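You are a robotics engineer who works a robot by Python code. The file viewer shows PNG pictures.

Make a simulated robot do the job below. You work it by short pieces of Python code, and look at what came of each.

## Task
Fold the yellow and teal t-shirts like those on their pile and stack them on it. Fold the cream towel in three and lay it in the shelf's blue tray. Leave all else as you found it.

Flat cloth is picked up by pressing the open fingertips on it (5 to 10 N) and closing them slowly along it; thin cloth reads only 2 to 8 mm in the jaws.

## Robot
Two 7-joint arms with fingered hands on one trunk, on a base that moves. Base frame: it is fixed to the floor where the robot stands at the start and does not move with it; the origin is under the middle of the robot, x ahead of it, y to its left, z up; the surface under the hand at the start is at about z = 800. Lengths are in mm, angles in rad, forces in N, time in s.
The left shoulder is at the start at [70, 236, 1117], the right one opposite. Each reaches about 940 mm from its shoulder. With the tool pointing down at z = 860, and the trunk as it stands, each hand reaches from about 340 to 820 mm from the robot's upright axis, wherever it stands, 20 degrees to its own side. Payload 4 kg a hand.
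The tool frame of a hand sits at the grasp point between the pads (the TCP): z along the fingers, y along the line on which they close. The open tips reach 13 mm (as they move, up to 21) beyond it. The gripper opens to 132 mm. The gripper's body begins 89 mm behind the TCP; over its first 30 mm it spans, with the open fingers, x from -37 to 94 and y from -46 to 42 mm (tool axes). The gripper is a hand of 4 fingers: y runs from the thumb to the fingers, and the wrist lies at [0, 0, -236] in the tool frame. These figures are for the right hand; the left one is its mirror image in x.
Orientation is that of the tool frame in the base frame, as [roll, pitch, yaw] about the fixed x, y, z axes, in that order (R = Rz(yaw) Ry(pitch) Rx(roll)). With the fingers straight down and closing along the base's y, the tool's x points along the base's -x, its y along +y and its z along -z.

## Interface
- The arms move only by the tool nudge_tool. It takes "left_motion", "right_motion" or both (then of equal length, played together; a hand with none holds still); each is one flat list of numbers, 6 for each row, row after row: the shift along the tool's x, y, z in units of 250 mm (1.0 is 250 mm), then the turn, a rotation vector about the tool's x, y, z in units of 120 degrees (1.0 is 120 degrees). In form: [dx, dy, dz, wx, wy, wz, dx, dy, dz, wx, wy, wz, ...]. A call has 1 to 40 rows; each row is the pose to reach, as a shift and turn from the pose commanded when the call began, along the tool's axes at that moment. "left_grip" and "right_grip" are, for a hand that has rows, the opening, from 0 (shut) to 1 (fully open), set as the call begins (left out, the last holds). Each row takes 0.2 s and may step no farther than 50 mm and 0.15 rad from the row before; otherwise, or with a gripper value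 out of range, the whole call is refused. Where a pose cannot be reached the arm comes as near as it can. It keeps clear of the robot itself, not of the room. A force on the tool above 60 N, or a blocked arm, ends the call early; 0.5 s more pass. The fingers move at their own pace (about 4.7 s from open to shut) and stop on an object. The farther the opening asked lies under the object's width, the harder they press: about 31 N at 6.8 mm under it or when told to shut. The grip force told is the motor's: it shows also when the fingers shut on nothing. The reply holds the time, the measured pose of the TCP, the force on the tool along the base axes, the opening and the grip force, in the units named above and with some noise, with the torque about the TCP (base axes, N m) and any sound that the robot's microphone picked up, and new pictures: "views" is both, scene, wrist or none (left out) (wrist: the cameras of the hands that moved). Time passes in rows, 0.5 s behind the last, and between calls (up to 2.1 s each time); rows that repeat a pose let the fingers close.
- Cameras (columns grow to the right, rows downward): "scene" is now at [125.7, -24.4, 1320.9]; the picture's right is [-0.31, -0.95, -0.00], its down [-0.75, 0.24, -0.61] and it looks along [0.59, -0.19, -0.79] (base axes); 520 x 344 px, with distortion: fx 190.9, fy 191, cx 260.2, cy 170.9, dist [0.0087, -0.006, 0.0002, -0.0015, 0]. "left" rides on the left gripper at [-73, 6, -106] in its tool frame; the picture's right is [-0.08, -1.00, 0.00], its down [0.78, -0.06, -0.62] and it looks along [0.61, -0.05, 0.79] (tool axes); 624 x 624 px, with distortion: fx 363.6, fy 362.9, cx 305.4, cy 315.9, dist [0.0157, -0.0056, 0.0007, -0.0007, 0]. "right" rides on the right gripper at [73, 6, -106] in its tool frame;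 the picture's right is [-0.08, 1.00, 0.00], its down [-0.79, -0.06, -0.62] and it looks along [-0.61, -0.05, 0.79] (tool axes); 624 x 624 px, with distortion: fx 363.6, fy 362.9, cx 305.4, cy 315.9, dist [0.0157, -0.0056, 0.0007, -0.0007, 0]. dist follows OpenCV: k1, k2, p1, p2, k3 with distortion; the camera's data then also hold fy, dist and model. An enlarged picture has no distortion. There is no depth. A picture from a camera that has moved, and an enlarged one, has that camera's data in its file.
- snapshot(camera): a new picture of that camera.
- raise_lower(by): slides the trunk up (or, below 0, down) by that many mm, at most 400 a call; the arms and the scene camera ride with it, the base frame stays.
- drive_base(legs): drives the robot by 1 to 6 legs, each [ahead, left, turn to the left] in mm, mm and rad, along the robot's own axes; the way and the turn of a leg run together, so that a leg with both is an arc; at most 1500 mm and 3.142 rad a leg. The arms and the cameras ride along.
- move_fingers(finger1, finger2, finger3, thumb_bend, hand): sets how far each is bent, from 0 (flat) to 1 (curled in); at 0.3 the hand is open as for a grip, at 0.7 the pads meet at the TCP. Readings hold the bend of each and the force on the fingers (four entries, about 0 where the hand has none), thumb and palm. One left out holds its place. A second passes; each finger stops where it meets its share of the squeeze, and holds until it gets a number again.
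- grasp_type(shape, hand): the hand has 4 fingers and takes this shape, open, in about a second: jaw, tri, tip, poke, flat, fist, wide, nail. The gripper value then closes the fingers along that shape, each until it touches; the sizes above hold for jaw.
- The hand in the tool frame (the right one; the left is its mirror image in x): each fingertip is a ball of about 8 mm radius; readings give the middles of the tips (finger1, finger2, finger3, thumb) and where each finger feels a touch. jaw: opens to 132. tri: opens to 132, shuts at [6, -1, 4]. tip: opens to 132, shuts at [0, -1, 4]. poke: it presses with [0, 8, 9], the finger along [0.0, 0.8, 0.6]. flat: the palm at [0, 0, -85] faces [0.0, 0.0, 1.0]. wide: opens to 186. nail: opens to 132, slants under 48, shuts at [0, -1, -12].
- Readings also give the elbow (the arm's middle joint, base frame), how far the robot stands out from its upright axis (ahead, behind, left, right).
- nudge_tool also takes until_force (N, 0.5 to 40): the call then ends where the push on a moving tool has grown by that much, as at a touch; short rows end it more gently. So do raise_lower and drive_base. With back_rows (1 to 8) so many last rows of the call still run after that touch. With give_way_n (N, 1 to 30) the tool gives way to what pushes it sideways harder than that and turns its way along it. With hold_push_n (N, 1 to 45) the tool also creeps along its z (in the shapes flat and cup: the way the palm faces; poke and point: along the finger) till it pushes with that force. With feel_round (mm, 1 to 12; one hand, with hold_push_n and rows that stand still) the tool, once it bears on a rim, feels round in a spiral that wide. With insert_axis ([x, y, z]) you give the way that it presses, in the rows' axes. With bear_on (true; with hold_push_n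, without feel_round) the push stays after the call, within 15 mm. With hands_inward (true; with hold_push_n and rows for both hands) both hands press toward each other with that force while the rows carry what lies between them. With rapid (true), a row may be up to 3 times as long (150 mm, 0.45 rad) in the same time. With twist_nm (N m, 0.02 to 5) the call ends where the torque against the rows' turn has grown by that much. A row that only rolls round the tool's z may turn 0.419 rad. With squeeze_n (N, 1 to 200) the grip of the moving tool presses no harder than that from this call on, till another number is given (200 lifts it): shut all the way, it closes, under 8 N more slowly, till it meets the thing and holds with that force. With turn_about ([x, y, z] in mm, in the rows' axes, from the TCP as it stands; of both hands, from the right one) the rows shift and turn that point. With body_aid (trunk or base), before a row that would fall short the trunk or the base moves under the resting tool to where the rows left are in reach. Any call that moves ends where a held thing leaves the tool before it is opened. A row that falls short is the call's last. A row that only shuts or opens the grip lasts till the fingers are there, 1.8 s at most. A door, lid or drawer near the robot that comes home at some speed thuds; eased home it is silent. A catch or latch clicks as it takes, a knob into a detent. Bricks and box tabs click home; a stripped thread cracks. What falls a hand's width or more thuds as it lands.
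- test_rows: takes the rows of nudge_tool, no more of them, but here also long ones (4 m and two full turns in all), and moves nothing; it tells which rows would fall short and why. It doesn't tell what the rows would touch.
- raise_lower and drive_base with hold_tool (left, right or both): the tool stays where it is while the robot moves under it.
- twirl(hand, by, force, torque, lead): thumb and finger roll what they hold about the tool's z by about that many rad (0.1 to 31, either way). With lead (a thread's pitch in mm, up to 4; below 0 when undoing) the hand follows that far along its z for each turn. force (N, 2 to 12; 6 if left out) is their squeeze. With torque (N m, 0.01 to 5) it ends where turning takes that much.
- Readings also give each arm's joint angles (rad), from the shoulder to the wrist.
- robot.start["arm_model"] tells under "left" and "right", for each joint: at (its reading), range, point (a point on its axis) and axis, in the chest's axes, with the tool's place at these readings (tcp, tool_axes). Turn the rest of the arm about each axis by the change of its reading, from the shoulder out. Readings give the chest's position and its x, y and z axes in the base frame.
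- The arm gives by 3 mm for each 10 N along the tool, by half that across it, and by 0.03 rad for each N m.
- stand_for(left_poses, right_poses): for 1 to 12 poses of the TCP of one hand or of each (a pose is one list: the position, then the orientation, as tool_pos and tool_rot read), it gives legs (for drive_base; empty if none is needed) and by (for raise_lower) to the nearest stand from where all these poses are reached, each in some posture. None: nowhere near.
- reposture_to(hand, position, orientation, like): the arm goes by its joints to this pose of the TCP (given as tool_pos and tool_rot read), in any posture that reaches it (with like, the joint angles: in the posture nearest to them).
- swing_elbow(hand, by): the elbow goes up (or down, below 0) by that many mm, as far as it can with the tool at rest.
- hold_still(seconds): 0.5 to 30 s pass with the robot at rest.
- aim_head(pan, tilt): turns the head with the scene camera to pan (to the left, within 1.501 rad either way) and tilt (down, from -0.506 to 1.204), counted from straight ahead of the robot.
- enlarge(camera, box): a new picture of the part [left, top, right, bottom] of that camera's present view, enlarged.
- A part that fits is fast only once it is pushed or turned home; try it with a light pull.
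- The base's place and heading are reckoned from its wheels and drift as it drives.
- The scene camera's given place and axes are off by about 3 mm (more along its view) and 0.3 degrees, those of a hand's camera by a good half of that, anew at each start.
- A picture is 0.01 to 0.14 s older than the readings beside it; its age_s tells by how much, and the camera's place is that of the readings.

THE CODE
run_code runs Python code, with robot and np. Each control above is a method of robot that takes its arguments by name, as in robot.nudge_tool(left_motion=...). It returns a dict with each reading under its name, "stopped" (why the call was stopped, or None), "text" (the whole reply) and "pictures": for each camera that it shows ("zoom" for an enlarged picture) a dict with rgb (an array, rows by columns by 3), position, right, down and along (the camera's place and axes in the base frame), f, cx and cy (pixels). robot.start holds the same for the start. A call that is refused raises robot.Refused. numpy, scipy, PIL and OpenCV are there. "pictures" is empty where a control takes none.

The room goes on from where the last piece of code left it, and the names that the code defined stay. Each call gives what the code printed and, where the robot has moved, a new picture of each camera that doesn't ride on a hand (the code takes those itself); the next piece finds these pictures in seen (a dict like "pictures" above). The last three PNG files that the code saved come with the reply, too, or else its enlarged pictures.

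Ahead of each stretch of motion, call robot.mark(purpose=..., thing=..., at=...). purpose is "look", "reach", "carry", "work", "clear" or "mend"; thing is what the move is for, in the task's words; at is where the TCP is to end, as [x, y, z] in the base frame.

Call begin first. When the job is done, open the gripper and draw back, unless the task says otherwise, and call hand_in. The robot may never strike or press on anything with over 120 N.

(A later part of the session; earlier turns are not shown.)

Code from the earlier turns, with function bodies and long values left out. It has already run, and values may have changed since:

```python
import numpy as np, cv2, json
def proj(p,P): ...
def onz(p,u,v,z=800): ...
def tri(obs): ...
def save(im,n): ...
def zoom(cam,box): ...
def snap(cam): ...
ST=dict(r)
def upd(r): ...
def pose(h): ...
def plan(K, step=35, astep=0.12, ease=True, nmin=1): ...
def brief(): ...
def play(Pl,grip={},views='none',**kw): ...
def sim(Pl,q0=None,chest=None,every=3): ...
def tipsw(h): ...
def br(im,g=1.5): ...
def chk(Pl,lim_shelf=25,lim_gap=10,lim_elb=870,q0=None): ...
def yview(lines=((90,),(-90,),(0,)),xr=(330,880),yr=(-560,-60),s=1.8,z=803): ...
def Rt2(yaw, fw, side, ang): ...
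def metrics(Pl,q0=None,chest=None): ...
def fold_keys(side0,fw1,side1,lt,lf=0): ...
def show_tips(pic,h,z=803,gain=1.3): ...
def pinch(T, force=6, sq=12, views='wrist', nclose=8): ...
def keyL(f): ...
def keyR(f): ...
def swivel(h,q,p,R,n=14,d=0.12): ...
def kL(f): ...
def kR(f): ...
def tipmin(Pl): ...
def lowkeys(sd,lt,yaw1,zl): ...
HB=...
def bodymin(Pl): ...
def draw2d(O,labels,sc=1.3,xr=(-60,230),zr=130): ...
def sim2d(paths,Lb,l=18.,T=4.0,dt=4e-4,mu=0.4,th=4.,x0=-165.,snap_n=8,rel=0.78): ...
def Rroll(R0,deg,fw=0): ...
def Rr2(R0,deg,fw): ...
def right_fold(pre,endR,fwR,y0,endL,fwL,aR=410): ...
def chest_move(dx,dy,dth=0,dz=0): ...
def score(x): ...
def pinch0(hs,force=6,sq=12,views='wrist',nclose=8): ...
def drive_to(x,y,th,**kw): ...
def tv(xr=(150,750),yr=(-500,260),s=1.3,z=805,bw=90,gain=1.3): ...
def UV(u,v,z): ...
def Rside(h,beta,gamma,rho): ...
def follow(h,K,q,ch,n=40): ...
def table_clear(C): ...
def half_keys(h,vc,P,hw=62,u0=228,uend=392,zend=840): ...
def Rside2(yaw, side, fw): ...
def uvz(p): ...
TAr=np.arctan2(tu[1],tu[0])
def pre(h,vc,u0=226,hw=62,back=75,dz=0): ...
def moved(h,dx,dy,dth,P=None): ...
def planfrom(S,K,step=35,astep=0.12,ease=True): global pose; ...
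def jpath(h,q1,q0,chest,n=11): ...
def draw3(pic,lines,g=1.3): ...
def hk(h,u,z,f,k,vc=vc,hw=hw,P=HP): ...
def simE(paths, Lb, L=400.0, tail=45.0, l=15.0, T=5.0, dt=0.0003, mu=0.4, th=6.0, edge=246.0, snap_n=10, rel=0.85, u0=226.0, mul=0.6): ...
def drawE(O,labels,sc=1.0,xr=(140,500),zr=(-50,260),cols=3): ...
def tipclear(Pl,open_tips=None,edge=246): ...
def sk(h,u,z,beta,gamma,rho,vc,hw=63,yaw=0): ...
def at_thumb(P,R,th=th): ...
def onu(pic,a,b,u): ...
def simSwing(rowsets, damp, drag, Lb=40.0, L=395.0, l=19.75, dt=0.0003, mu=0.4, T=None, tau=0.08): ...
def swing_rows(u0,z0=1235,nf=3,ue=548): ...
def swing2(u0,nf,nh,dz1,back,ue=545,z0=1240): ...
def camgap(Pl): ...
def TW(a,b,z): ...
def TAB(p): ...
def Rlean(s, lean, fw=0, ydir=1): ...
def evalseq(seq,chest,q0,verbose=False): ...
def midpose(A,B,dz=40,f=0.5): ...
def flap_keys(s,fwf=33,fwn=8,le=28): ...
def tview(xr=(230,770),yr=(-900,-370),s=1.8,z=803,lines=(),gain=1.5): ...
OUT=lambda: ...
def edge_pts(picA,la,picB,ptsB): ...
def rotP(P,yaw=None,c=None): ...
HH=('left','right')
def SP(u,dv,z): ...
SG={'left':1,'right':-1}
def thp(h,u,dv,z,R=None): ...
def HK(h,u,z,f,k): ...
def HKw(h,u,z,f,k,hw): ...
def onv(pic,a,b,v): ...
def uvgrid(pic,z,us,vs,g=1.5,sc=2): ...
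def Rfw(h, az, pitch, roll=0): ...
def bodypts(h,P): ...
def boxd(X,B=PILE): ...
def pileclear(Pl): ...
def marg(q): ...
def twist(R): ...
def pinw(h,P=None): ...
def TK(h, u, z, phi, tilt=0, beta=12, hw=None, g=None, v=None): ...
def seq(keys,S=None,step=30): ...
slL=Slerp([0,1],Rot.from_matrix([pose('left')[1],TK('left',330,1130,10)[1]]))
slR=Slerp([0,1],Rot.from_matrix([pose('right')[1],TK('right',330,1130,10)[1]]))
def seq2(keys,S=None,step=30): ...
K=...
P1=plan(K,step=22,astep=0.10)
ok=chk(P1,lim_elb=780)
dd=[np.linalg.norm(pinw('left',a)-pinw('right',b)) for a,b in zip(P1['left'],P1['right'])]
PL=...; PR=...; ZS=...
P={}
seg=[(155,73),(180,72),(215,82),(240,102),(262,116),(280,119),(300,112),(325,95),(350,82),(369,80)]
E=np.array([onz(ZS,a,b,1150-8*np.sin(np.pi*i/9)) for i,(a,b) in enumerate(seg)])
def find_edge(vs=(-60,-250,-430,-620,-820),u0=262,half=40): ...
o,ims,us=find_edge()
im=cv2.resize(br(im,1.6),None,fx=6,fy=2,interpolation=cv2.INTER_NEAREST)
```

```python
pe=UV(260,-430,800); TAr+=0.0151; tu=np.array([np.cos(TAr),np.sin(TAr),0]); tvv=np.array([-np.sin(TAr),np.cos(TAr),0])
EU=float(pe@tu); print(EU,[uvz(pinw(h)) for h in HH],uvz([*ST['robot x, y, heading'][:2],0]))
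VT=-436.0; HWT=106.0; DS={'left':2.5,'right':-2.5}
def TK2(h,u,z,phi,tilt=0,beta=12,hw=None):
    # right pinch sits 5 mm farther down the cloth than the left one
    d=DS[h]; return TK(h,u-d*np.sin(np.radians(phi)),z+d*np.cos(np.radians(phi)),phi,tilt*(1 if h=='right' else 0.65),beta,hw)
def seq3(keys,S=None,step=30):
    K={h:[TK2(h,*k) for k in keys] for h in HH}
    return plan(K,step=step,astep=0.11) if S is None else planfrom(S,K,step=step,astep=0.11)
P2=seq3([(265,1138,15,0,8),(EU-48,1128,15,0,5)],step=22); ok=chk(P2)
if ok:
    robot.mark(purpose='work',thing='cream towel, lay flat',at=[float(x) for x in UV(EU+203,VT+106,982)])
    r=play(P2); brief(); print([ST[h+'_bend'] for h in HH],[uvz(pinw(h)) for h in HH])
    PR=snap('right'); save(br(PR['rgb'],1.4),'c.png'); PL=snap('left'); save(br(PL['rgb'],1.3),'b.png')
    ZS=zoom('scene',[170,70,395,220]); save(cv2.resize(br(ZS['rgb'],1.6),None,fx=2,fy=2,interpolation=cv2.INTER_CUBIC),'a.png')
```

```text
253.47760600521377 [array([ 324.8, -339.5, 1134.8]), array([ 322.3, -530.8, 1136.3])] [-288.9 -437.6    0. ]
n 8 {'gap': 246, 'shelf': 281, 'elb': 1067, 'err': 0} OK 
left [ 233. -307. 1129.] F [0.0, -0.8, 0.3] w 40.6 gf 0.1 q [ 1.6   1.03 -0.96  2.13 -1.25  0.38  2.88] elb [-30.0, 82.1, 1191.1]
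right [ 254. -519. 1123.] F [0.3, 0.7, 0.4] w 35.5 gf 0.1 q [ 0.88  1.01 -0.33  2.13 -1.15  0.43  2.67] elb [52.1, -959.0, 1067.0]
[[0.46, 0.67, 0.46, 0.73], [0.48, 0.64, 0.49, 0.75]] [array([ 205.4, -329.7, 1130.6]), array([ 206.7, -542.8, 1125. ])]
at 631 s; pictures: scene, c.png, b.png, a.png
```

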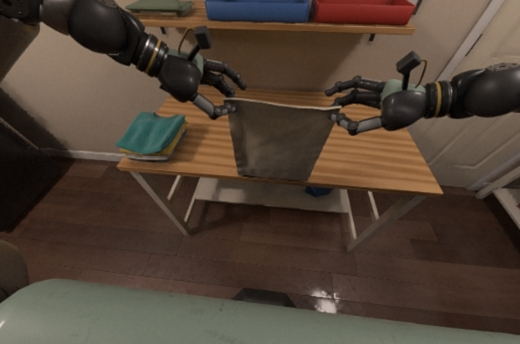

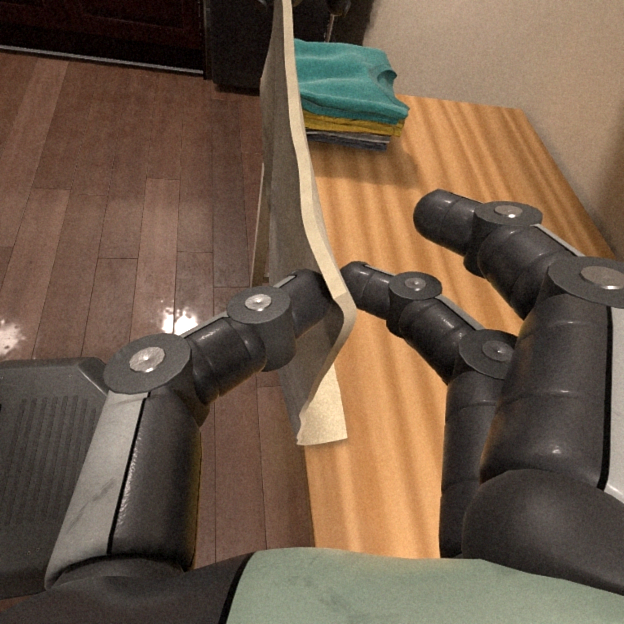

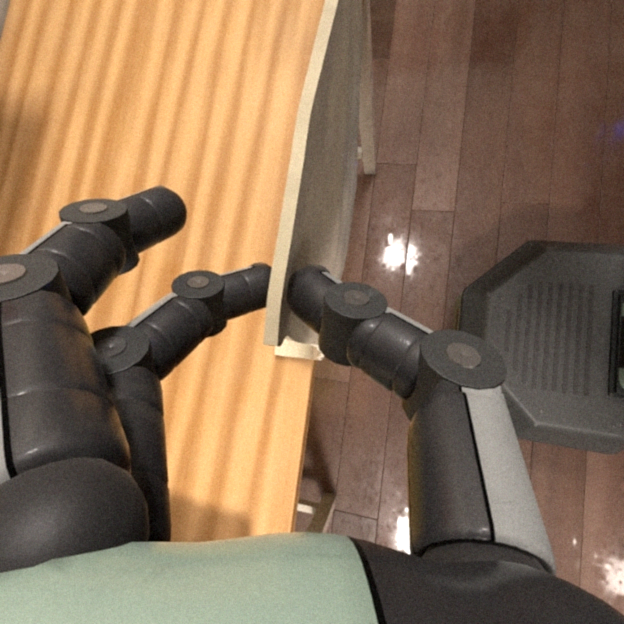

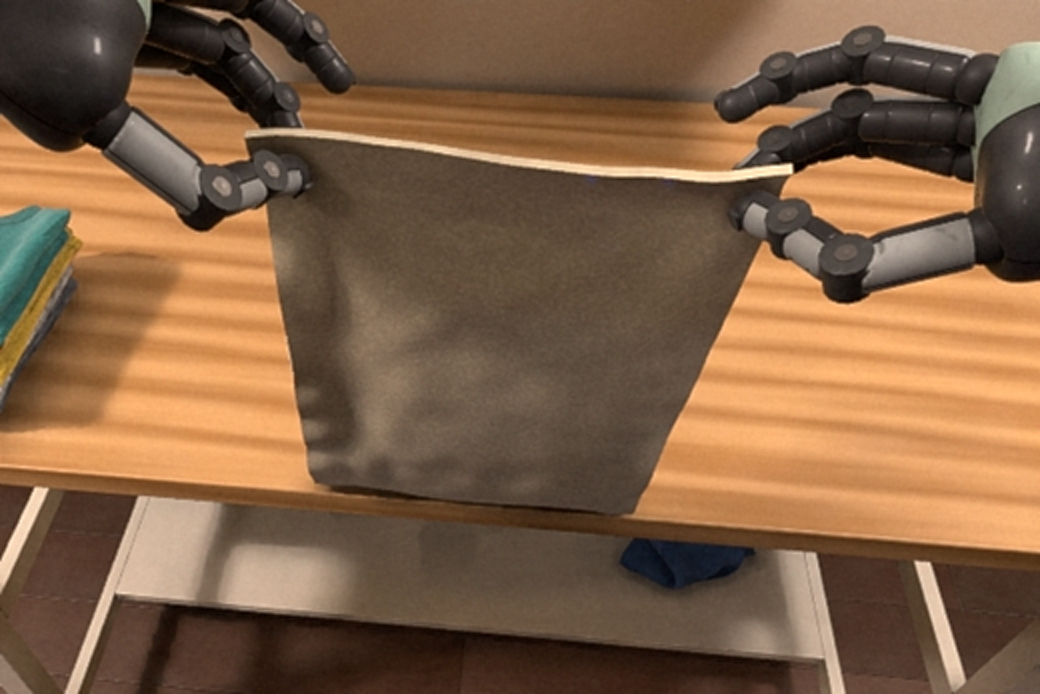

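```python
P2=seq3([(172,1162,22,0,3)],step=16); ok=chk(P2); sim(P2)
if ok:
    r=play(P2); brief(); print([uvz(pinw(h)) for h in HH])
    PR=snap('right'); save(br(PR['rgb'],1.4),'c.png'); PL=snap('left'); save(br(PL['rgb'],1.3),'b.png')
    ZS=zoom('scene',[170,70,395,220]); save(cv2.resize(br(ZS['rgb'],1.6),None,fx=2,fy=2,interpolation=cv2.INTER_CUBIC),'a.png')
```

```text
n 5 {'gap': 267, 'shelf': 386, 'elb': 1069, 'err': 0} OK 
0 gap 267 | l err 0 shelf 396 elb [ -29.   83. 1192.] q [ 1.6  1.  -1.   2.1 -1.3  0.4  2.9] | r err 0 shelf 386 elb [  51. -959. 1069.] q [ 0.9  1.  -0.3  2.1 -1.2  0.4  2.7]
3 gap 267 | l err 0 shelf 426 elb [ -42.   89. 1199.] q [ 1.6  1.1 -0.9  2.2 -1.3  0.4  2.9] | r err 0 shelf 413 elb [  41. -969. 1077.] q [ 0.9  1.1 -0.2  2.2 -1.1  0.5  2.7]
4 gap 267 | l err 0 shelf 429 elb [ -42.   89. 1199.] q [ 1.6  1.1 -0.9  2.2 -1.3  0.4  2.9] | r err 0 shelf 415 elb [  40. -970. 1078.] q [ 0.9  1.1 -0.2  2.2 -1.1  0.5  2.7]
left [ 199. -310. 1162.] F [0.1, -0.5, 0.2] w 40.6 gf 0.1 q [ 1.66  1.07 -0.88  2.25 -1.26  0.4   2.93] elb [-45.9, 90.1, 1204.0]
right [ 220. -521. 1157.] F [0.0, 0.5, 0.2] w 35.5 gf 0.1 q [ 0.87  1.05 -0.22  2.25 -1.12  0.46  2.7 ] elb [40.0, -971.0, 1076.9]
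[array([ 170.7, -329.3, 1163.9]), array([ 172.9, -541.2, 1160.1])]
at 636 s; pictures: scene, c.png, b.png, a.png
```

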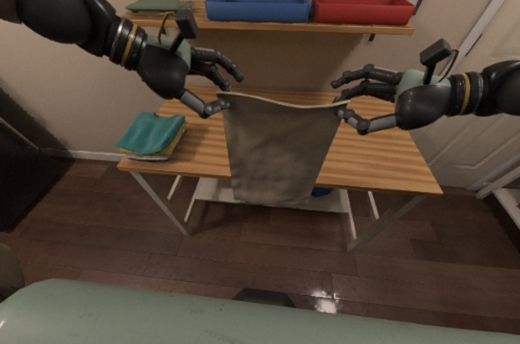

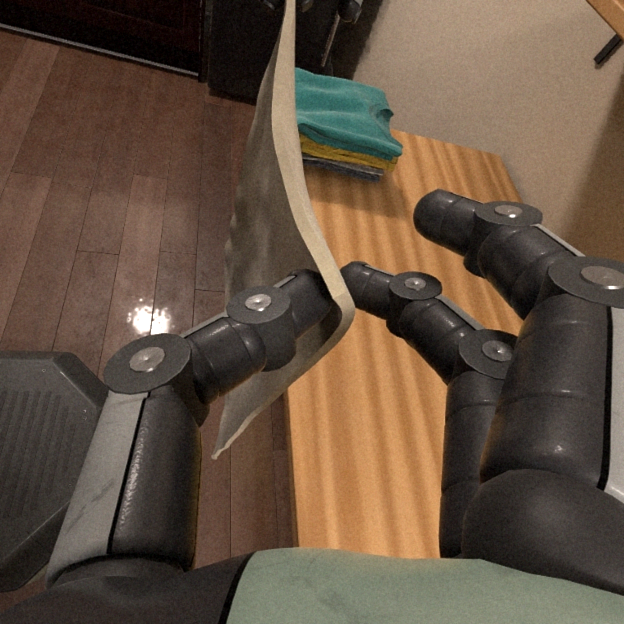

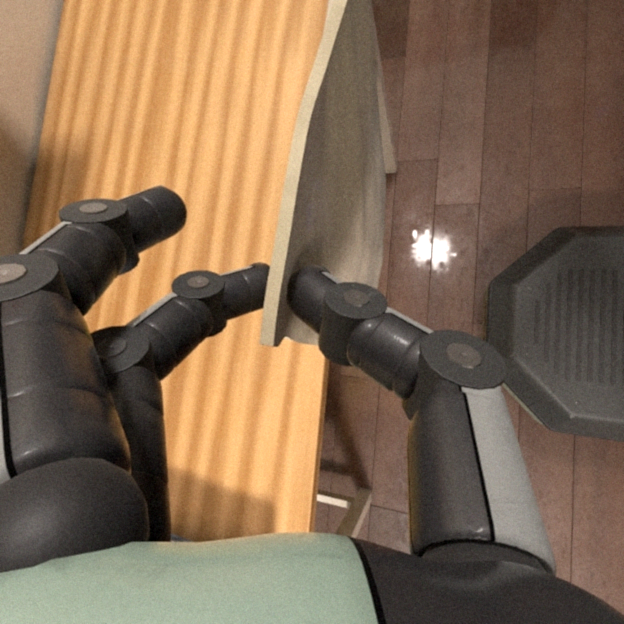

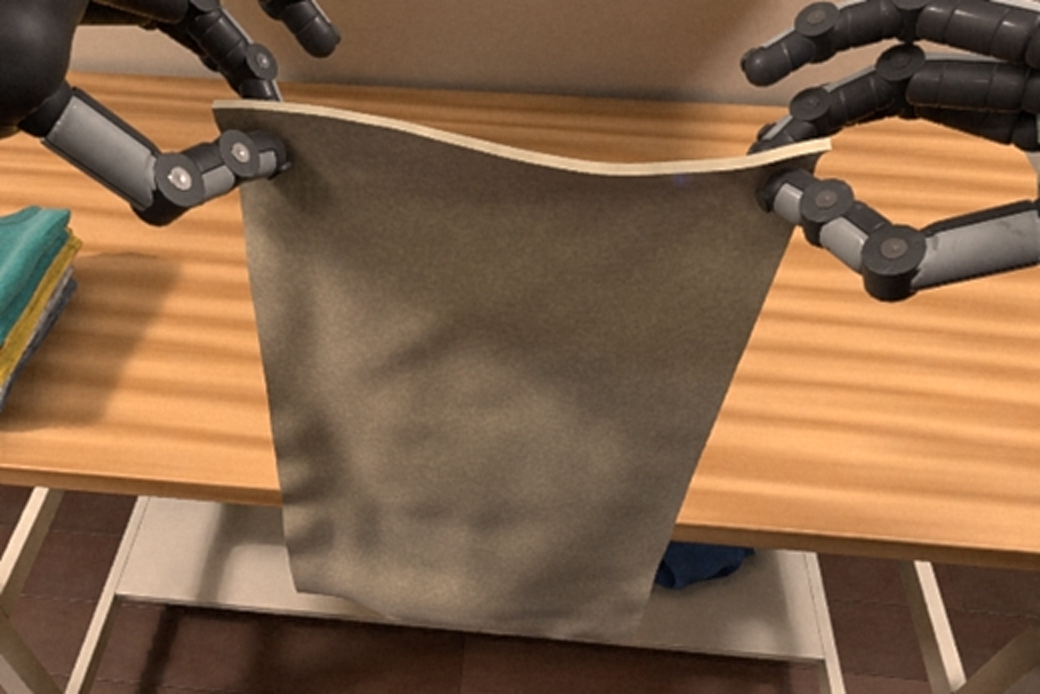

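```python
PR=snap('right'); ZS=zoom('scene',[170,70,395,220]); ZR=zoom('right',[170,400,290,520])
save(br(ZR['rgb'],1.4),'c.png'); save(cv2.resize(br(ZS['rgb'],1.6),None,fx=2,fy=2,interpolation=cv2.INTER_CUBIC),'a.png'); save(br(PR['rgb'],1.4),'b.png')
```

```text
at 639 s; pictures: c.png, a.png, b.png
```

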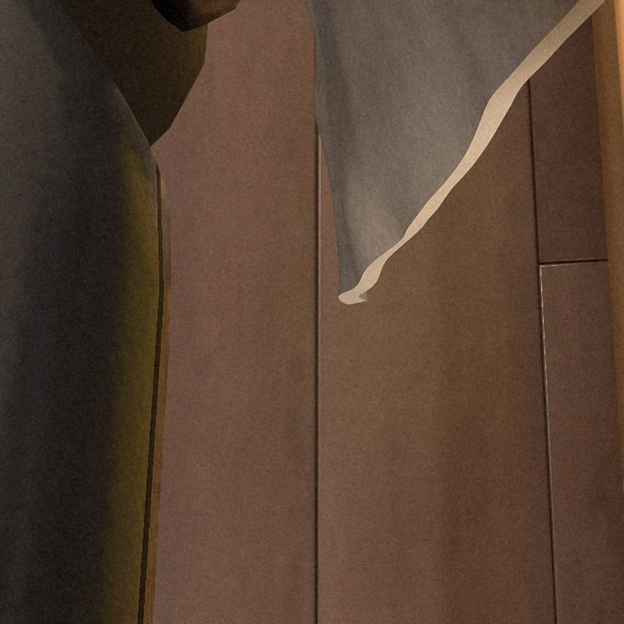

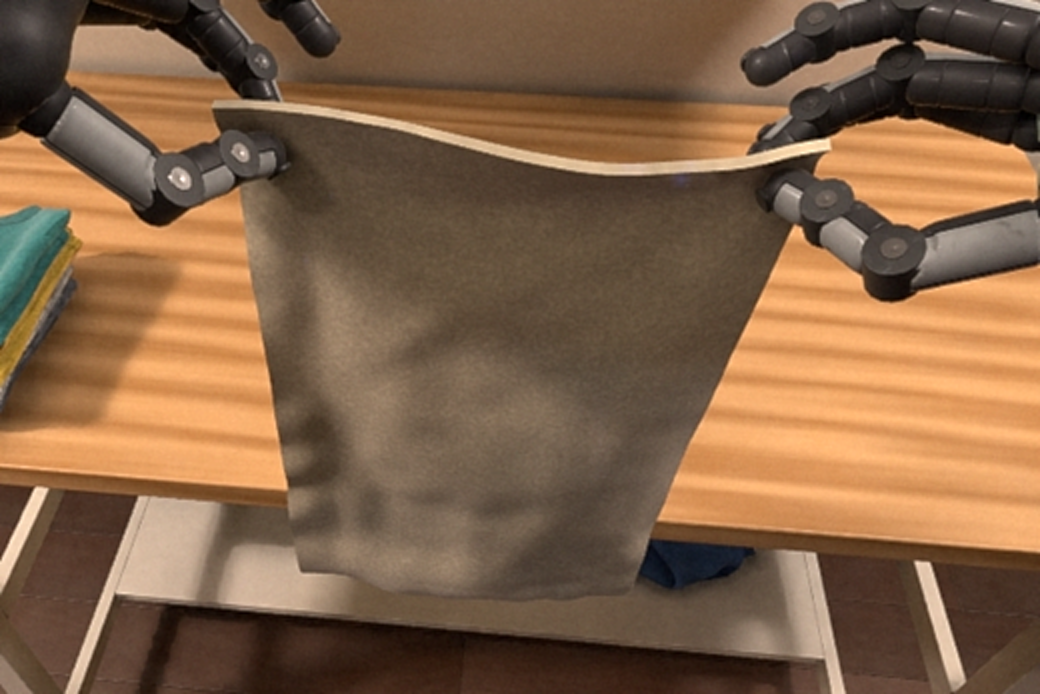

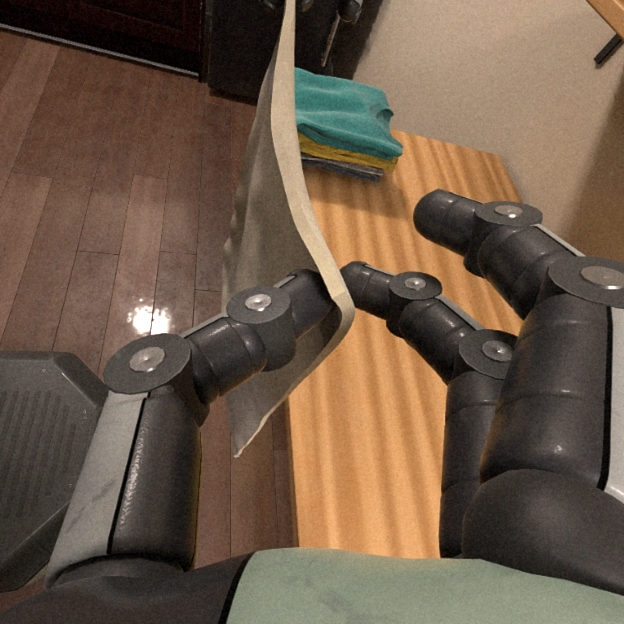

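```python
XD,e=tri([(ZS,315,296),(ZR,355,299)]); XA,e2=tri([(ZS,415,72),(PR,342,293)]); print(uvz(XD),e,uvz(XA),e2,np.linalg.norm(XD-XA))
LT=np.linalg.norm(XD-XA)+4
P3=seq3([(215,1128,14,0,7),(EU+15,1110,8,0,13),(EU+92,1090,3,0,22),(EU+148,1037,0,0,28),(EU+195,980,0,0,33)],step=22); ok=chk(P3); q=sim(P3,every=6)
if ok and 385<LT<415:
    r=play(P3); brief(); print([uvz(pinw(h)) for h in HH])
    PR=snap('right'); save(br(PR['rgb'],1.4),'c.png'); PL=snap('left'); save(br(PL['rgb'],1.3),'b.png')
    ZS=zoom('scene',[200,90,365,200]); save(cv2.resize(br(ZS['rgb'],1.6),None,fx=2,fy=2,interpolation=cv2.INTER_CUBIC),'a.png')
```

```text
[ 192.5 -552.1  792.3] [2.2953580054450833, 2.2953580054451495] [ 165.7 -556.3 1180.6] [0.8849068342937937, 0.8849068342938204] 389.23531581563526
n 18 {'gap': 237, 'shelf': 184, 'elb': 1026, 'err': 0} OK 
0 gap 266 | l err 0 shelf 421 elb [ -40.   88. 1200.] q [ 1.6  1.1 -0.9  2.2 -1.3  0.4  2.9] | r err 0 shelf 408 elb [  42. -967. 1074.] q [ 0.9  1.  -0.3  2.2 -1.1  0.4  2.7]
6 gap 258 | l err 0 shelf 304 elb [  19.   51. 1188.] q [ 1.6  0.9 -1.1  1.8 -1.3  0.3  2.9] | r err 0 shelf 305 elb [  86. -925. 1059.] q [ 1.   0.9 -0.5  1.9 -1.2  0.3  2.7]
12 gap 245 | l err 0 shelf 208 elb [  65.    7. 1175.] q [ 1.6  0.7 -1.2  1.4 -1.2  0.2  2.9] | r err 0 shelf 223 elb [ 116. -882. 1046.] q [ 1.   0.7 -0.6  1.6 -1.1  0.1  2.7]
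17 gap 237 | l err 0 shelf 184 elb [  83.  -16. 1152.] q [ 1.5  0.6 -1.2  1.3 -1.1  0.1  2.8] | r err 0 shelf 209 elb [ 122. -858. 1026.] q [ 1.   0.7 -0.7  1.4 -1.   0.   2.5]
left [ 477. -286.  985.] F [-0.2, -0.5, 0.2] w 40.2 gf 0.1 q [ 1.47  0.62 -1.22  1.3  -1.12  0.09  2.8 ] elb [81.0, -13.9, 1153.2]
right [ 495. -489.  980.] F [-0.2, 0.7, 0.5] w 35.1 gf 0.1 q [ 0.95  0.66 -0.64  1.45 -0.98  0.02  2.52] elb [120.1, -860.1, 1024.9]
[array([ 449.3, -331.7,  985.1]), array([ 448.8, -542.4,  979. ])]
at 647 s; pictures: scene, c.png, b.png, a.png
```

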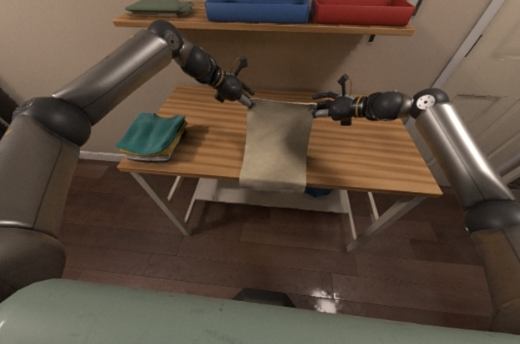

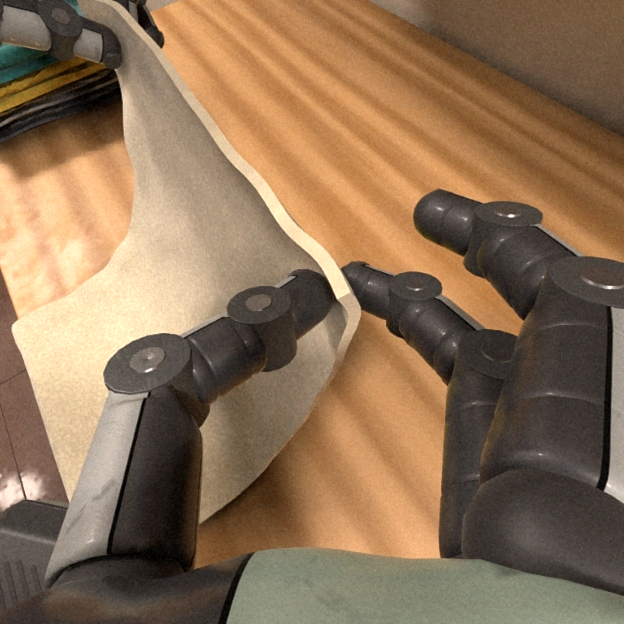

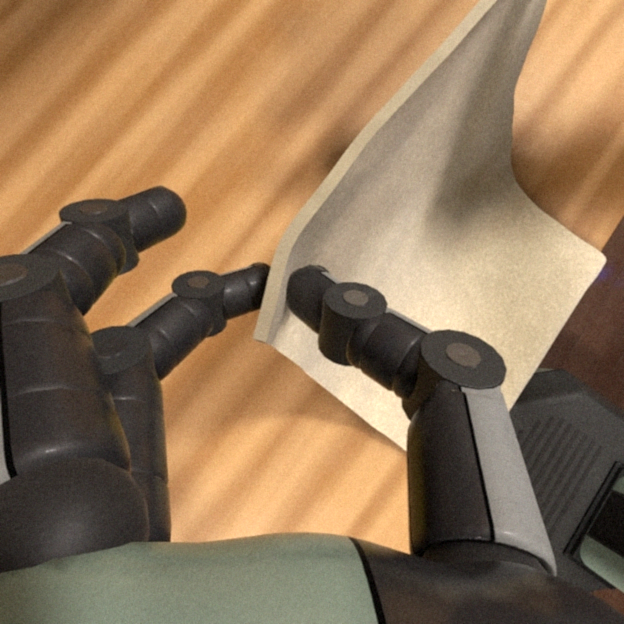

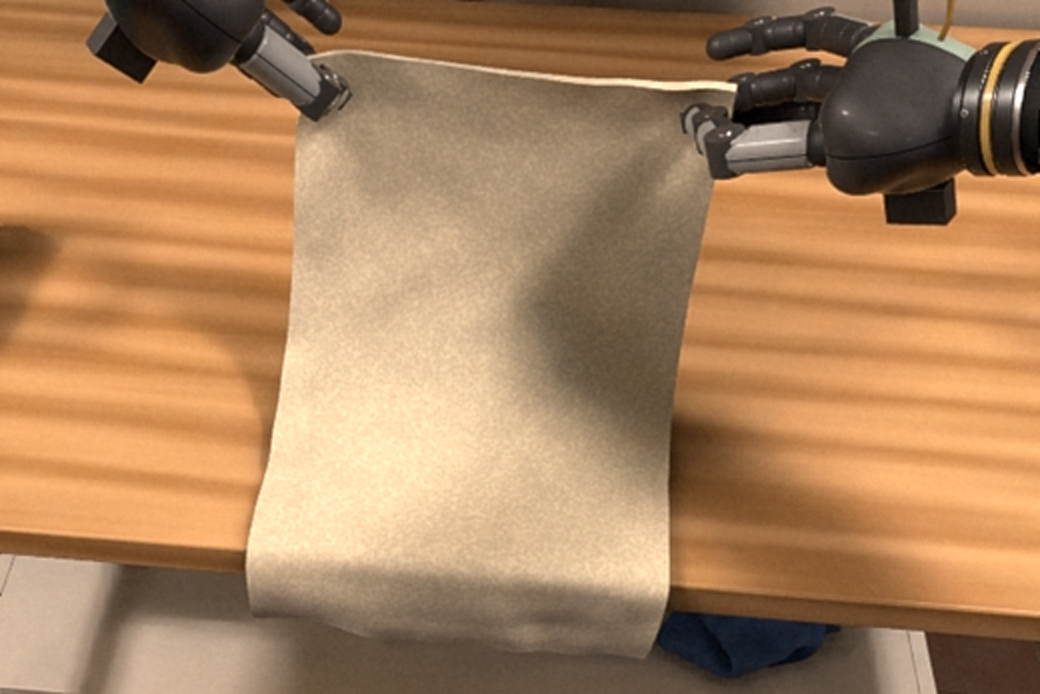

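```python
print('side planes',uvz(onz(ZS,125,268,804)),uvz(onz(ZS,334,280,804)),uvz(onz(ZS,137,220,808)),uvz(onz(ZS,334,225,808)))
vl=onz(ZS,125,268,804)@tvv; vr=onz(ZS,334,280,804)@tvv
print('corners on side planes',uvz(onv(ZS,126,307,vl)),uvz(onv(ZS,323,328,vr)))
for du in (10,20,30): print(du,uvz(onu(ZS,126,307,EU-du)),uvz(onu(ZS,323,328,EU-du)),uvz(onu(ZS,220,322,EU-du)))
print('left edge from R cam',[uvz(onv(PR,a,b,vl)) for a,b in [(12,330),(20,318),(70,296),(110,262),(130,228),(133,170),(122,90)]])
print('right edge from L cam',[uvz(onv(PL,a,b,vr)) for a,b in [(606,262),(598,250),(560,226),(522,190),(512,160),(515,100),(530,40)]])
```

```text
side planes [ 261.1 -308.3  804. ] [ 268.5 -554.4  804. ] [ 334.2 -311.5  808. ] [ 350.9 -557.4  808. ]
corners on side planes [ 241.3 -308.3  750. ] [ 250.4 -554.4  726.5]
10 [ 243.5 -307.6  746.5] [ 243.5 -552.2  737.4] [ 243.5 -425.5  730.6]
20 [ 233.5 -310.6  762.1] [ 233.5 -549.2  753.2] [ 233.5 -425.6  746.6]
30 [ 223.5 -313.6  777.8] [ 223.5 -546.1  769.1] [ 223.5 -425.6  762.6]
left edge from R cam [array([ 247.6, -308.3,  793.2]), array([ 261.7, -308.3,  801.9]), array([ 306.5, -308.3,  796.7]), array([ 356.2, -308.3,  811.4]), array([ 390.3, -308.3,  836.4]), array([ 419.8, -308.3,  886.8]), array([ 441.4, -308.3,  943.6])]
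right edge from L cam [array([ 245.1, -554.4,  790.9]), array([ 261.1, -554.4,  797.6]), array([ 300.4, -554.4,  794.3]), array([ 350.7, -554.4,  803.6]), array([ 378. , -554.4,  825.3]), array([ 410.6, -554.4,  872.1]), array([ 428.7, -554.4,  910.7])]
at 647 s; pictures: none, as the robot has not moved
```

```python
Pa=seq3([(477,982,0,0,34)],step=12)
Pb=seq3([(472,945,5,0,33),(444,900,20,9,28),(410,868,36,22,20),(380,840,48,32,13)],{h:Pa[h][-1] for h in HH},step=18)
P4={h:Pa[h]+Pb[h] for h in HH}; ok=chk(P4); print(tipmin(P4),bodymin(P4),camgap(P4),pileclear(P4))
if ok:
    robot.mark(purpose='work',thing='cream towel, first fold',at=[float(x) for x in P4['left'][-1][0]])
    r=play(P4); brief(); print([uvz(pinw(h)) for h in HH])
    PR=snap('right'); save(br(PR['rgb'],1.4),'c.png'); PL=snap('left'); save(br(PL['rgb'],1.3),'b.png')
    ZS=zoom('scene',[215,110,350,200]); save(uvgrid(ZS,804,[254,300,350,400,450,500],[-560,-500,-435,-370,-310]),'a.png')
```

```text
n 20 {'gap': 231, 'shelf': 159, 'elb': 992, 'err': 0} OK 
{'left': 827, 'right': 825} {'left': 816, 'right': 812} 162 {'left': 154, 'right': 480}
left [ 406. -288.  837.] F [0.0, -0.6, 0.7] w 40.2 gf 0.0 q [ 1.17  0.9  -1.51  1.83 -0.37 -0.38  1.82] elb [-3.0, 52.0, 1075.9]
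right [ 430. -501.  832.] F [0.1, 0.2, 0.4] w 35.1 gf 0.0 q [ 0.87  0.81 -0.97  1.6  -0.75 -0.03  1.48] elb [84.9, -900.1, 1013.8]
[array([ 377.6, -330.5,  842.1]), array([ 381.5, -541.1,  838. ])]
at 655 s; pictures: scene, c.png, b.png, a.png
```

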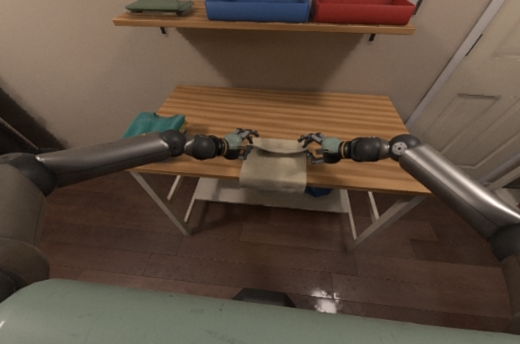

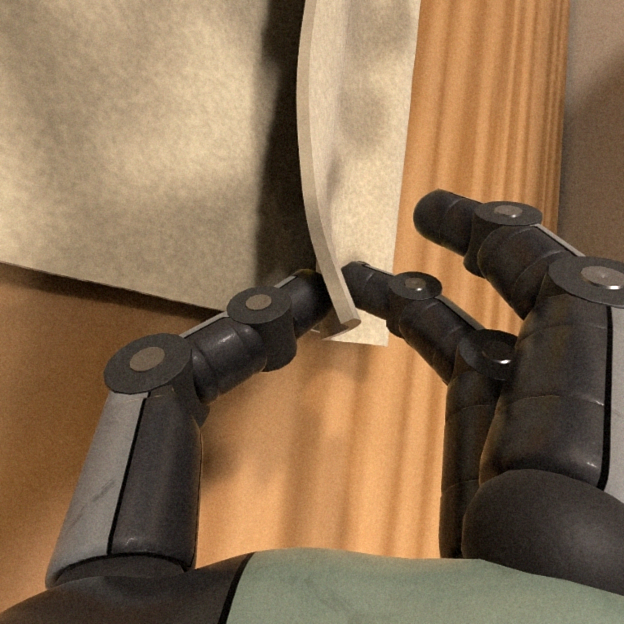

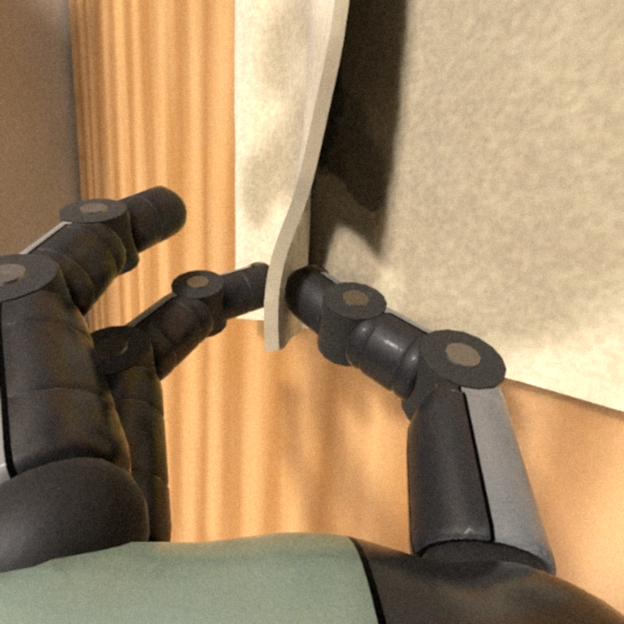

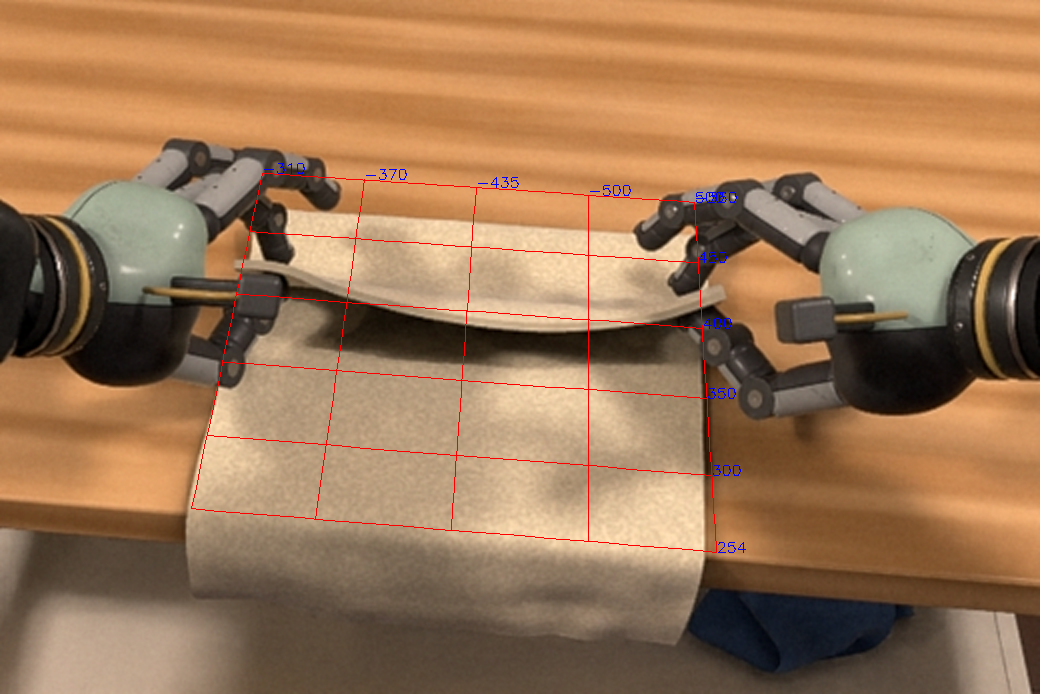

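```python
print('crease R',[uvz(onz(PR,a,b,807)) for a,b in [(388,345),(403,160),(418,10)]],'L',[uvz(onz(PL,a,b,807)) for a,b in [(236,262),(235,130),(235,10)]])
print('crease tri',[uvz(p) for p in edge_pts(ZS,[(150,106),(310,116)],PR,[(390,320),(403,160),(418,10)])],[uvz(p) for p in edge_pts(ZS,[(150,106),(310,116)],PL,[(236,250),(235,10)])])
print('A',uvz(tri([(ZS,361,146),(PR,352,321)])[0]),'B',uvz(tri([(ZS,118,132),(PL,271,350)])[0]))
print('side R',[uvz(onz(PR,a,b,803)) for a,b in [(0,263),(220,314),(388,345)]],'side L',[uvz(onz(PL,a,b,803)) for a,b in [(624,411),(505,379),(240,318)]])
```

```text
crease R [array([ 469.9, -554.3,  807. ]), array([ 463.5, -443.6,  807. ]), array([ 460.9, -347.8,  807. ])] L [array([ 466.7, -338.7,  807. ]), array([ 467.3, -412.4,  807. ]), array([ 466.7, -472.4,  807. ])]
crease tri [array([ 463.5, -540.4,  810.6]), array([ 474.9, -435.9,  799.4]), array([ 478.9, -325.4,  794.8])] [array([ 463.1, -345.7,  809.2]), array([ 467.1, -472.6,  806.8])]
A [ 361.  -555.2  867.2] B [ 356.  -318.2  867.3]
side R [array([ 294.7, -552. ,  803. ]), array([ 359.6, -554.5,  803. ]), array([ 476.2, -554. ,  803. ])] side L [array([ 287.4, -304.6,  803. ]), array([ 316. , -305.5,  803. ]), array([ 468.6, -304.3,  803. ])]
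at 655 s; pictures: none, as the robot has not moved
```

```python
P4=seq3([(361,834,52,35,12)],step=8); ok=chk(P4); print(tipmin(P4),bodymin(P4))
if ok and min(bodymin(P4).values())>=805:
    r=play(P4); brief(); print([uvz(pinw(h)) for h in HH])
    PR=snap('right'); save(br(PR['rgb'],1.4),'c.png'); PL=snap('left'); save(br(PL['rgb'],1.3),'b.png')
    ZS=zoom('scene',[215,110,350,200]); save(uvgrid(ZS,806,[254,300,350,400,450,500],[-560,-500,-435,-370,-310]),'a.png')
```

```text
n 5 {'gap': 230, 'shelf': 339, 'elb': 1014, 'err': 0} OK 
{'left': 821, 'right': 819} {'left': 808, 'right': 806}
left [ 388. -289.  831.] F [0.0, -0.7, 0.4] w 40.2 gf 0.1 q [ 1.15  0.93 -1.54  1.89 -0.32 -0.42  1.72] elb [-14.0, 58.0, 1073.2]
right [ 412. -505.  826.] F [0.1, 0.8, 0.5] w 35.1 gf 0.1 q [ 0.87  0.85 -1.02  1.68 -0.72 -0.06  1.41] elb [78.0, -912.0, 1019.1]
[array([ 359.6, -329.5,  835.5]), array([ 362.8, -542. ,  832.2])]
at 660 s; pictures: scene, c.png, b.png, a.png
```

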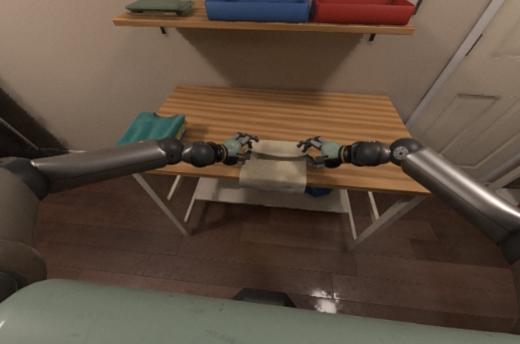

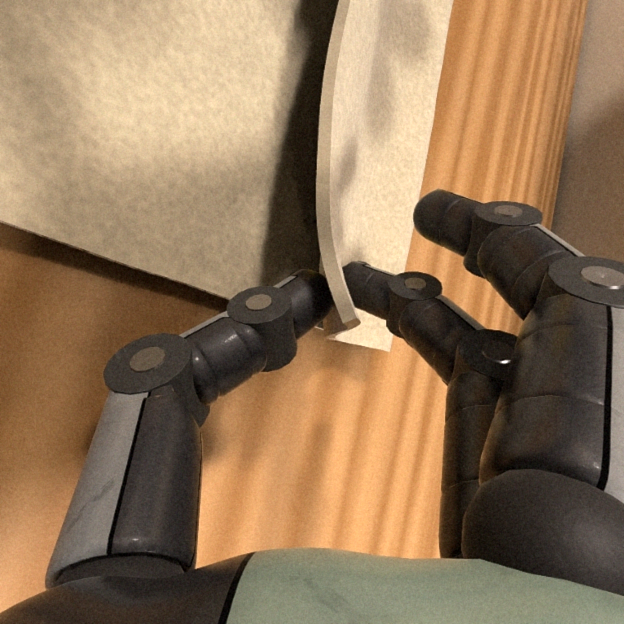

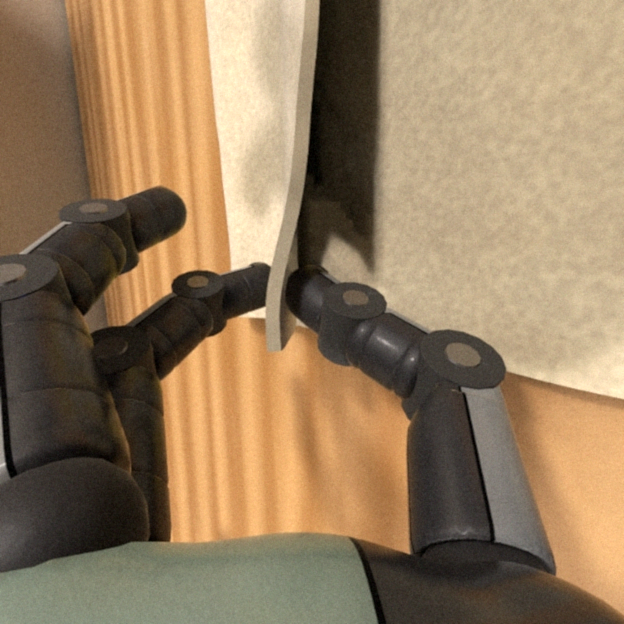

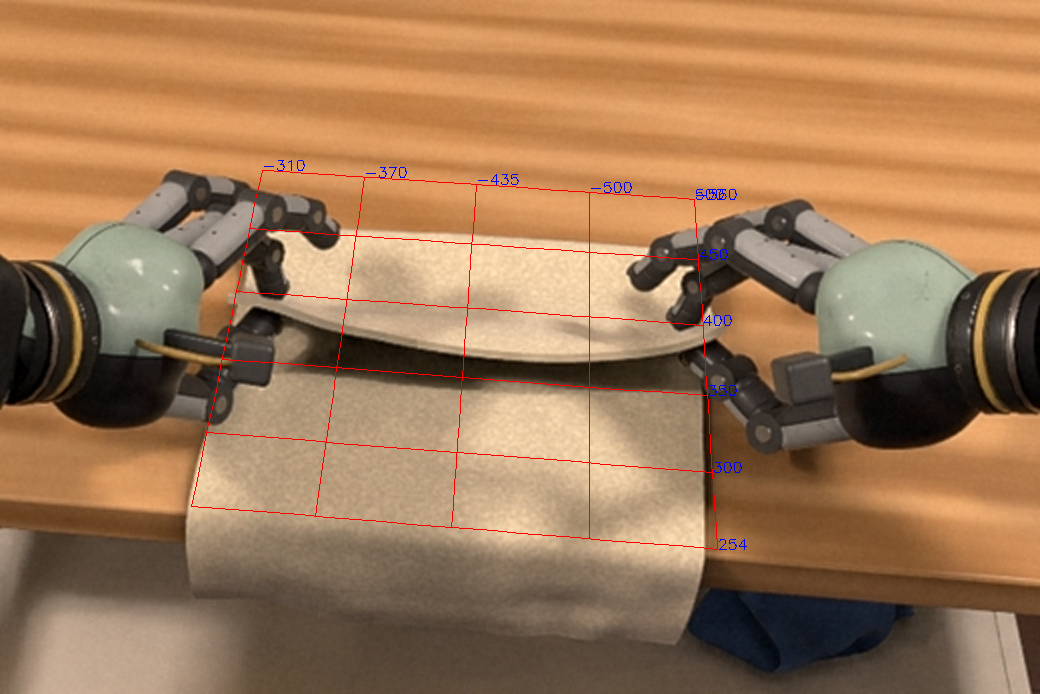

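```python
K={h:[(pose(h)[0]+UV(-14,SG[h]*18,2),pose(h)[1]),(pose(h)[0]+UV(-32,SG[h]*42,10),pose(h)[1]),(pose(h)[0]+UV(-70,SG[h]*58,32),pose(h)[1])] for h in HH}
Pl=plan(K,step=15); ok=chk(Pl); print(bodymin(Pl),pileclear(Pl))
if ok:
    robot.mark(purpose='clear',thing='cream towel',at=[float(x) for x in K['left'][-1][0]])
    for h in HH: r=upd(robot.move_fingers(finger1=.5,finger2=.5,finger3=.5,thumb_bend=.71,hand=h)); print(r['stopped'],r[h+'_bend'])
    r=play(Pl); brief()
    PR=snap('right'); save(br(PR['rgb'],1.4),'c.png'); PL=snap('left'); save(br(PL['rgb'],1.3),'b.png')
    ZS=zoom('scene',[215,110,350,200]); save(uvgrid(ZS,808,[254,300,350,400,450,500],[-560,-500,-435,-370,-310]),'a.png')
```

```text
n 9 {'gap': 242, 'shelf': 356, 'elb': 1021, 'err': 0} OK 
{'left': 808, 'right': 806} {'left': 138, 'right': 483}
None [0.49, 0.52, 0.5, 0.7]
None [0.5, 0.53, 0.5, 0.71]
left [ 312. -239.  862.] F [0.1, -0.4, 0.4] w 39.8 gf 0.1 q [ 1.15  1.21 -1.54  2.16 -0.32 -0.4   1.72] elb [-93.1, 105.0, 1106.9]
right [ 349. -570.  858.] F [0.0, 0.3, 0.3] w 39.0 gf 0.0 q [ 0.76  1.13 -0.93  1.96 -0.69 -0.    1.49] elb [15.2, -978.1, 1057.1]
at 668 s; pictures: scene, c.png, b.png, a.png
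```

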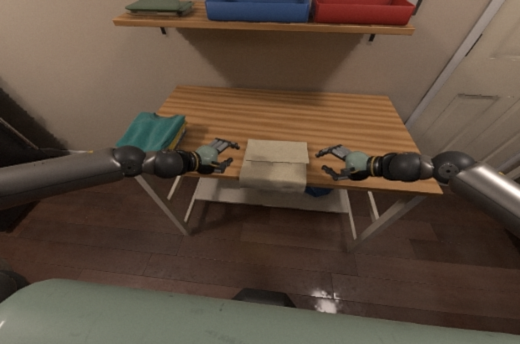

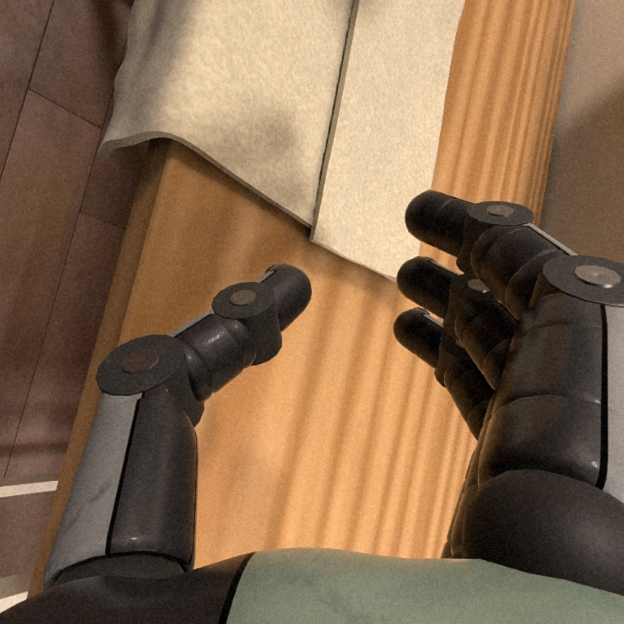

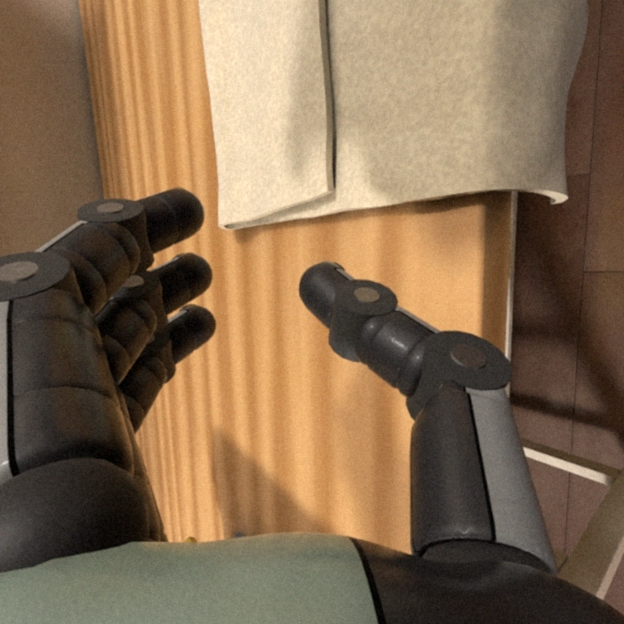

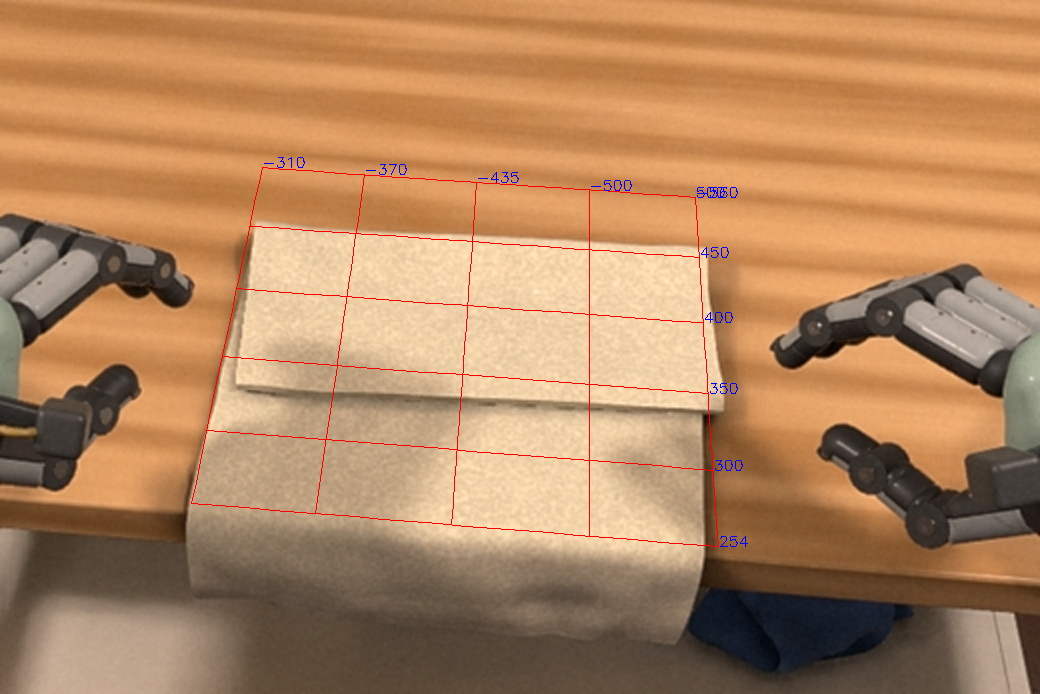

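```python
print('D',uvz(tri([(ZS,339,321),(PR,100,157)])[0]),'C',uvz(tri([(ZS,97,298),(PL,560,203)])[0]))
print('R prof',[uvz(onv(PR,a,b,-554)) for a,b in [(200,155),(170,136),(140,137),(110,147),(100,157)]])
print('L prof',[uvz(onv(PL,a,b,-305)) for a,b in [(450,198),(490,191),(515,190),(555,195),(567,199),(558,203)]])
VT=-430.0
def SK(h,u,z,b,g,rho,hw=103,v=None,yaw=0): return sk(h,u,z,b,g,rho,VT if v is None else v,hw,yaw)
TO_=np.array([[23,40,5],[0,40,5],[-23,40,5],[0,-37,4]])
def slabclear(Pl,tips=TO_):
    # distance of fingertips and hand body to the table top (z 776..800)
    o={}
    for h,L in Pl.items():
        s_=1 if h=='right' else -1
        KN=np.array([[0,-62,-40],[0,-48,-15],[0,-40,-85]]+[[x,y,z] for x in(-23,0,23) for y,z in((55,-15),(66,-45),(40,-85))])
        B=np.vstack([HB[:8],HB[12:],[[s_*x,y,z] for x in(52,94) for y in(-12,24) for z in(-92,-122)],[[x,y,-89] for x in(-40,40) for y in np.linspace(-46,42,7)],[[x,y,-89] for y in(-46,42) for x in np.linspace(-40,40,7)]])
        def d(X): return np.hypot(np.maximum(0,EU-X@tu),np.maximum(0,np.maximum(X[:,2]-800,776-X[:,2]))).min()
        o[h]=tuple(round(float(min(d(T@R.T+p) for p,R in L)-r_)) for T,r_ in((np.array(tips),8),(KN,11),(B,0)))
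    return o
for rho,b,u,z in [(-50,35,230,772),(-45,35,230,773),(-55,38,231,770)]:
    G_={h:[SK(h,u,z,b,-2,rho)] for h in HH}; p,R=G_['right'][0]; print(rho,slabclear(G_),[uvz(t) for t in TO_@R.T+p],uvz(R@[0,-4,0]+p))
```

```text
D [ 244.2 -552.4  739.5] C [ 247.5 -304.5  734.5]
R prof [array([ 262.5, -554. ,  805.6]), array([ 249. , -554. ,  805.8]), array([ 243.8, -554. ,  790.7]), array([ 241.5, -554. ,  764.7]), array([ 243.4, -554. ,  746.2])]
L prof [array([ 269.5, -305. ,  793. ]), array([ 252.3, -305. ,  794.4]), array([ 246.4, -305. ,  786.5]), array([ 243.2, -305. ,  752.1]), array([ 245., -305.,  729.]), array([ 252.8, -305. ,  714.8])]
-50 {'left': (20, 23, 25), 'right': (20, 23, 25)} [array([ 195.8, -502.6,  779.9]), array([ 208.3, -510.6,  797.5]), array([ 220.7, -518.6,  815.1]), array([ 255. , -546.7,  748.1])] [ 232.5 -534.8  769.4]
-45 {'left': (21, 26, 25), 'right': (21, 26, 25)} [array([ 196.6, -503. ,  784.8]), array([ 210.3, -511.9,  801.1]), array([ 223.9, -520.7,  817.3]), array([ 253.2, -545.5,  746.7])] [ 232.3 -534.7  770.2]
-55 {'left': (19, 22, 29), 'right': (19, 22, 29)} [array([ 197.9, -500.7,  773.9]), array([ 208.7, -508.3,  792.8]), array([ 219.5, -515.9,  811.6]), array([ 256.9, -549.1,  748.7])] [ 233.5 -535.1  767.7]
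at 668 s; pictures: none, as the robot has not moved
```

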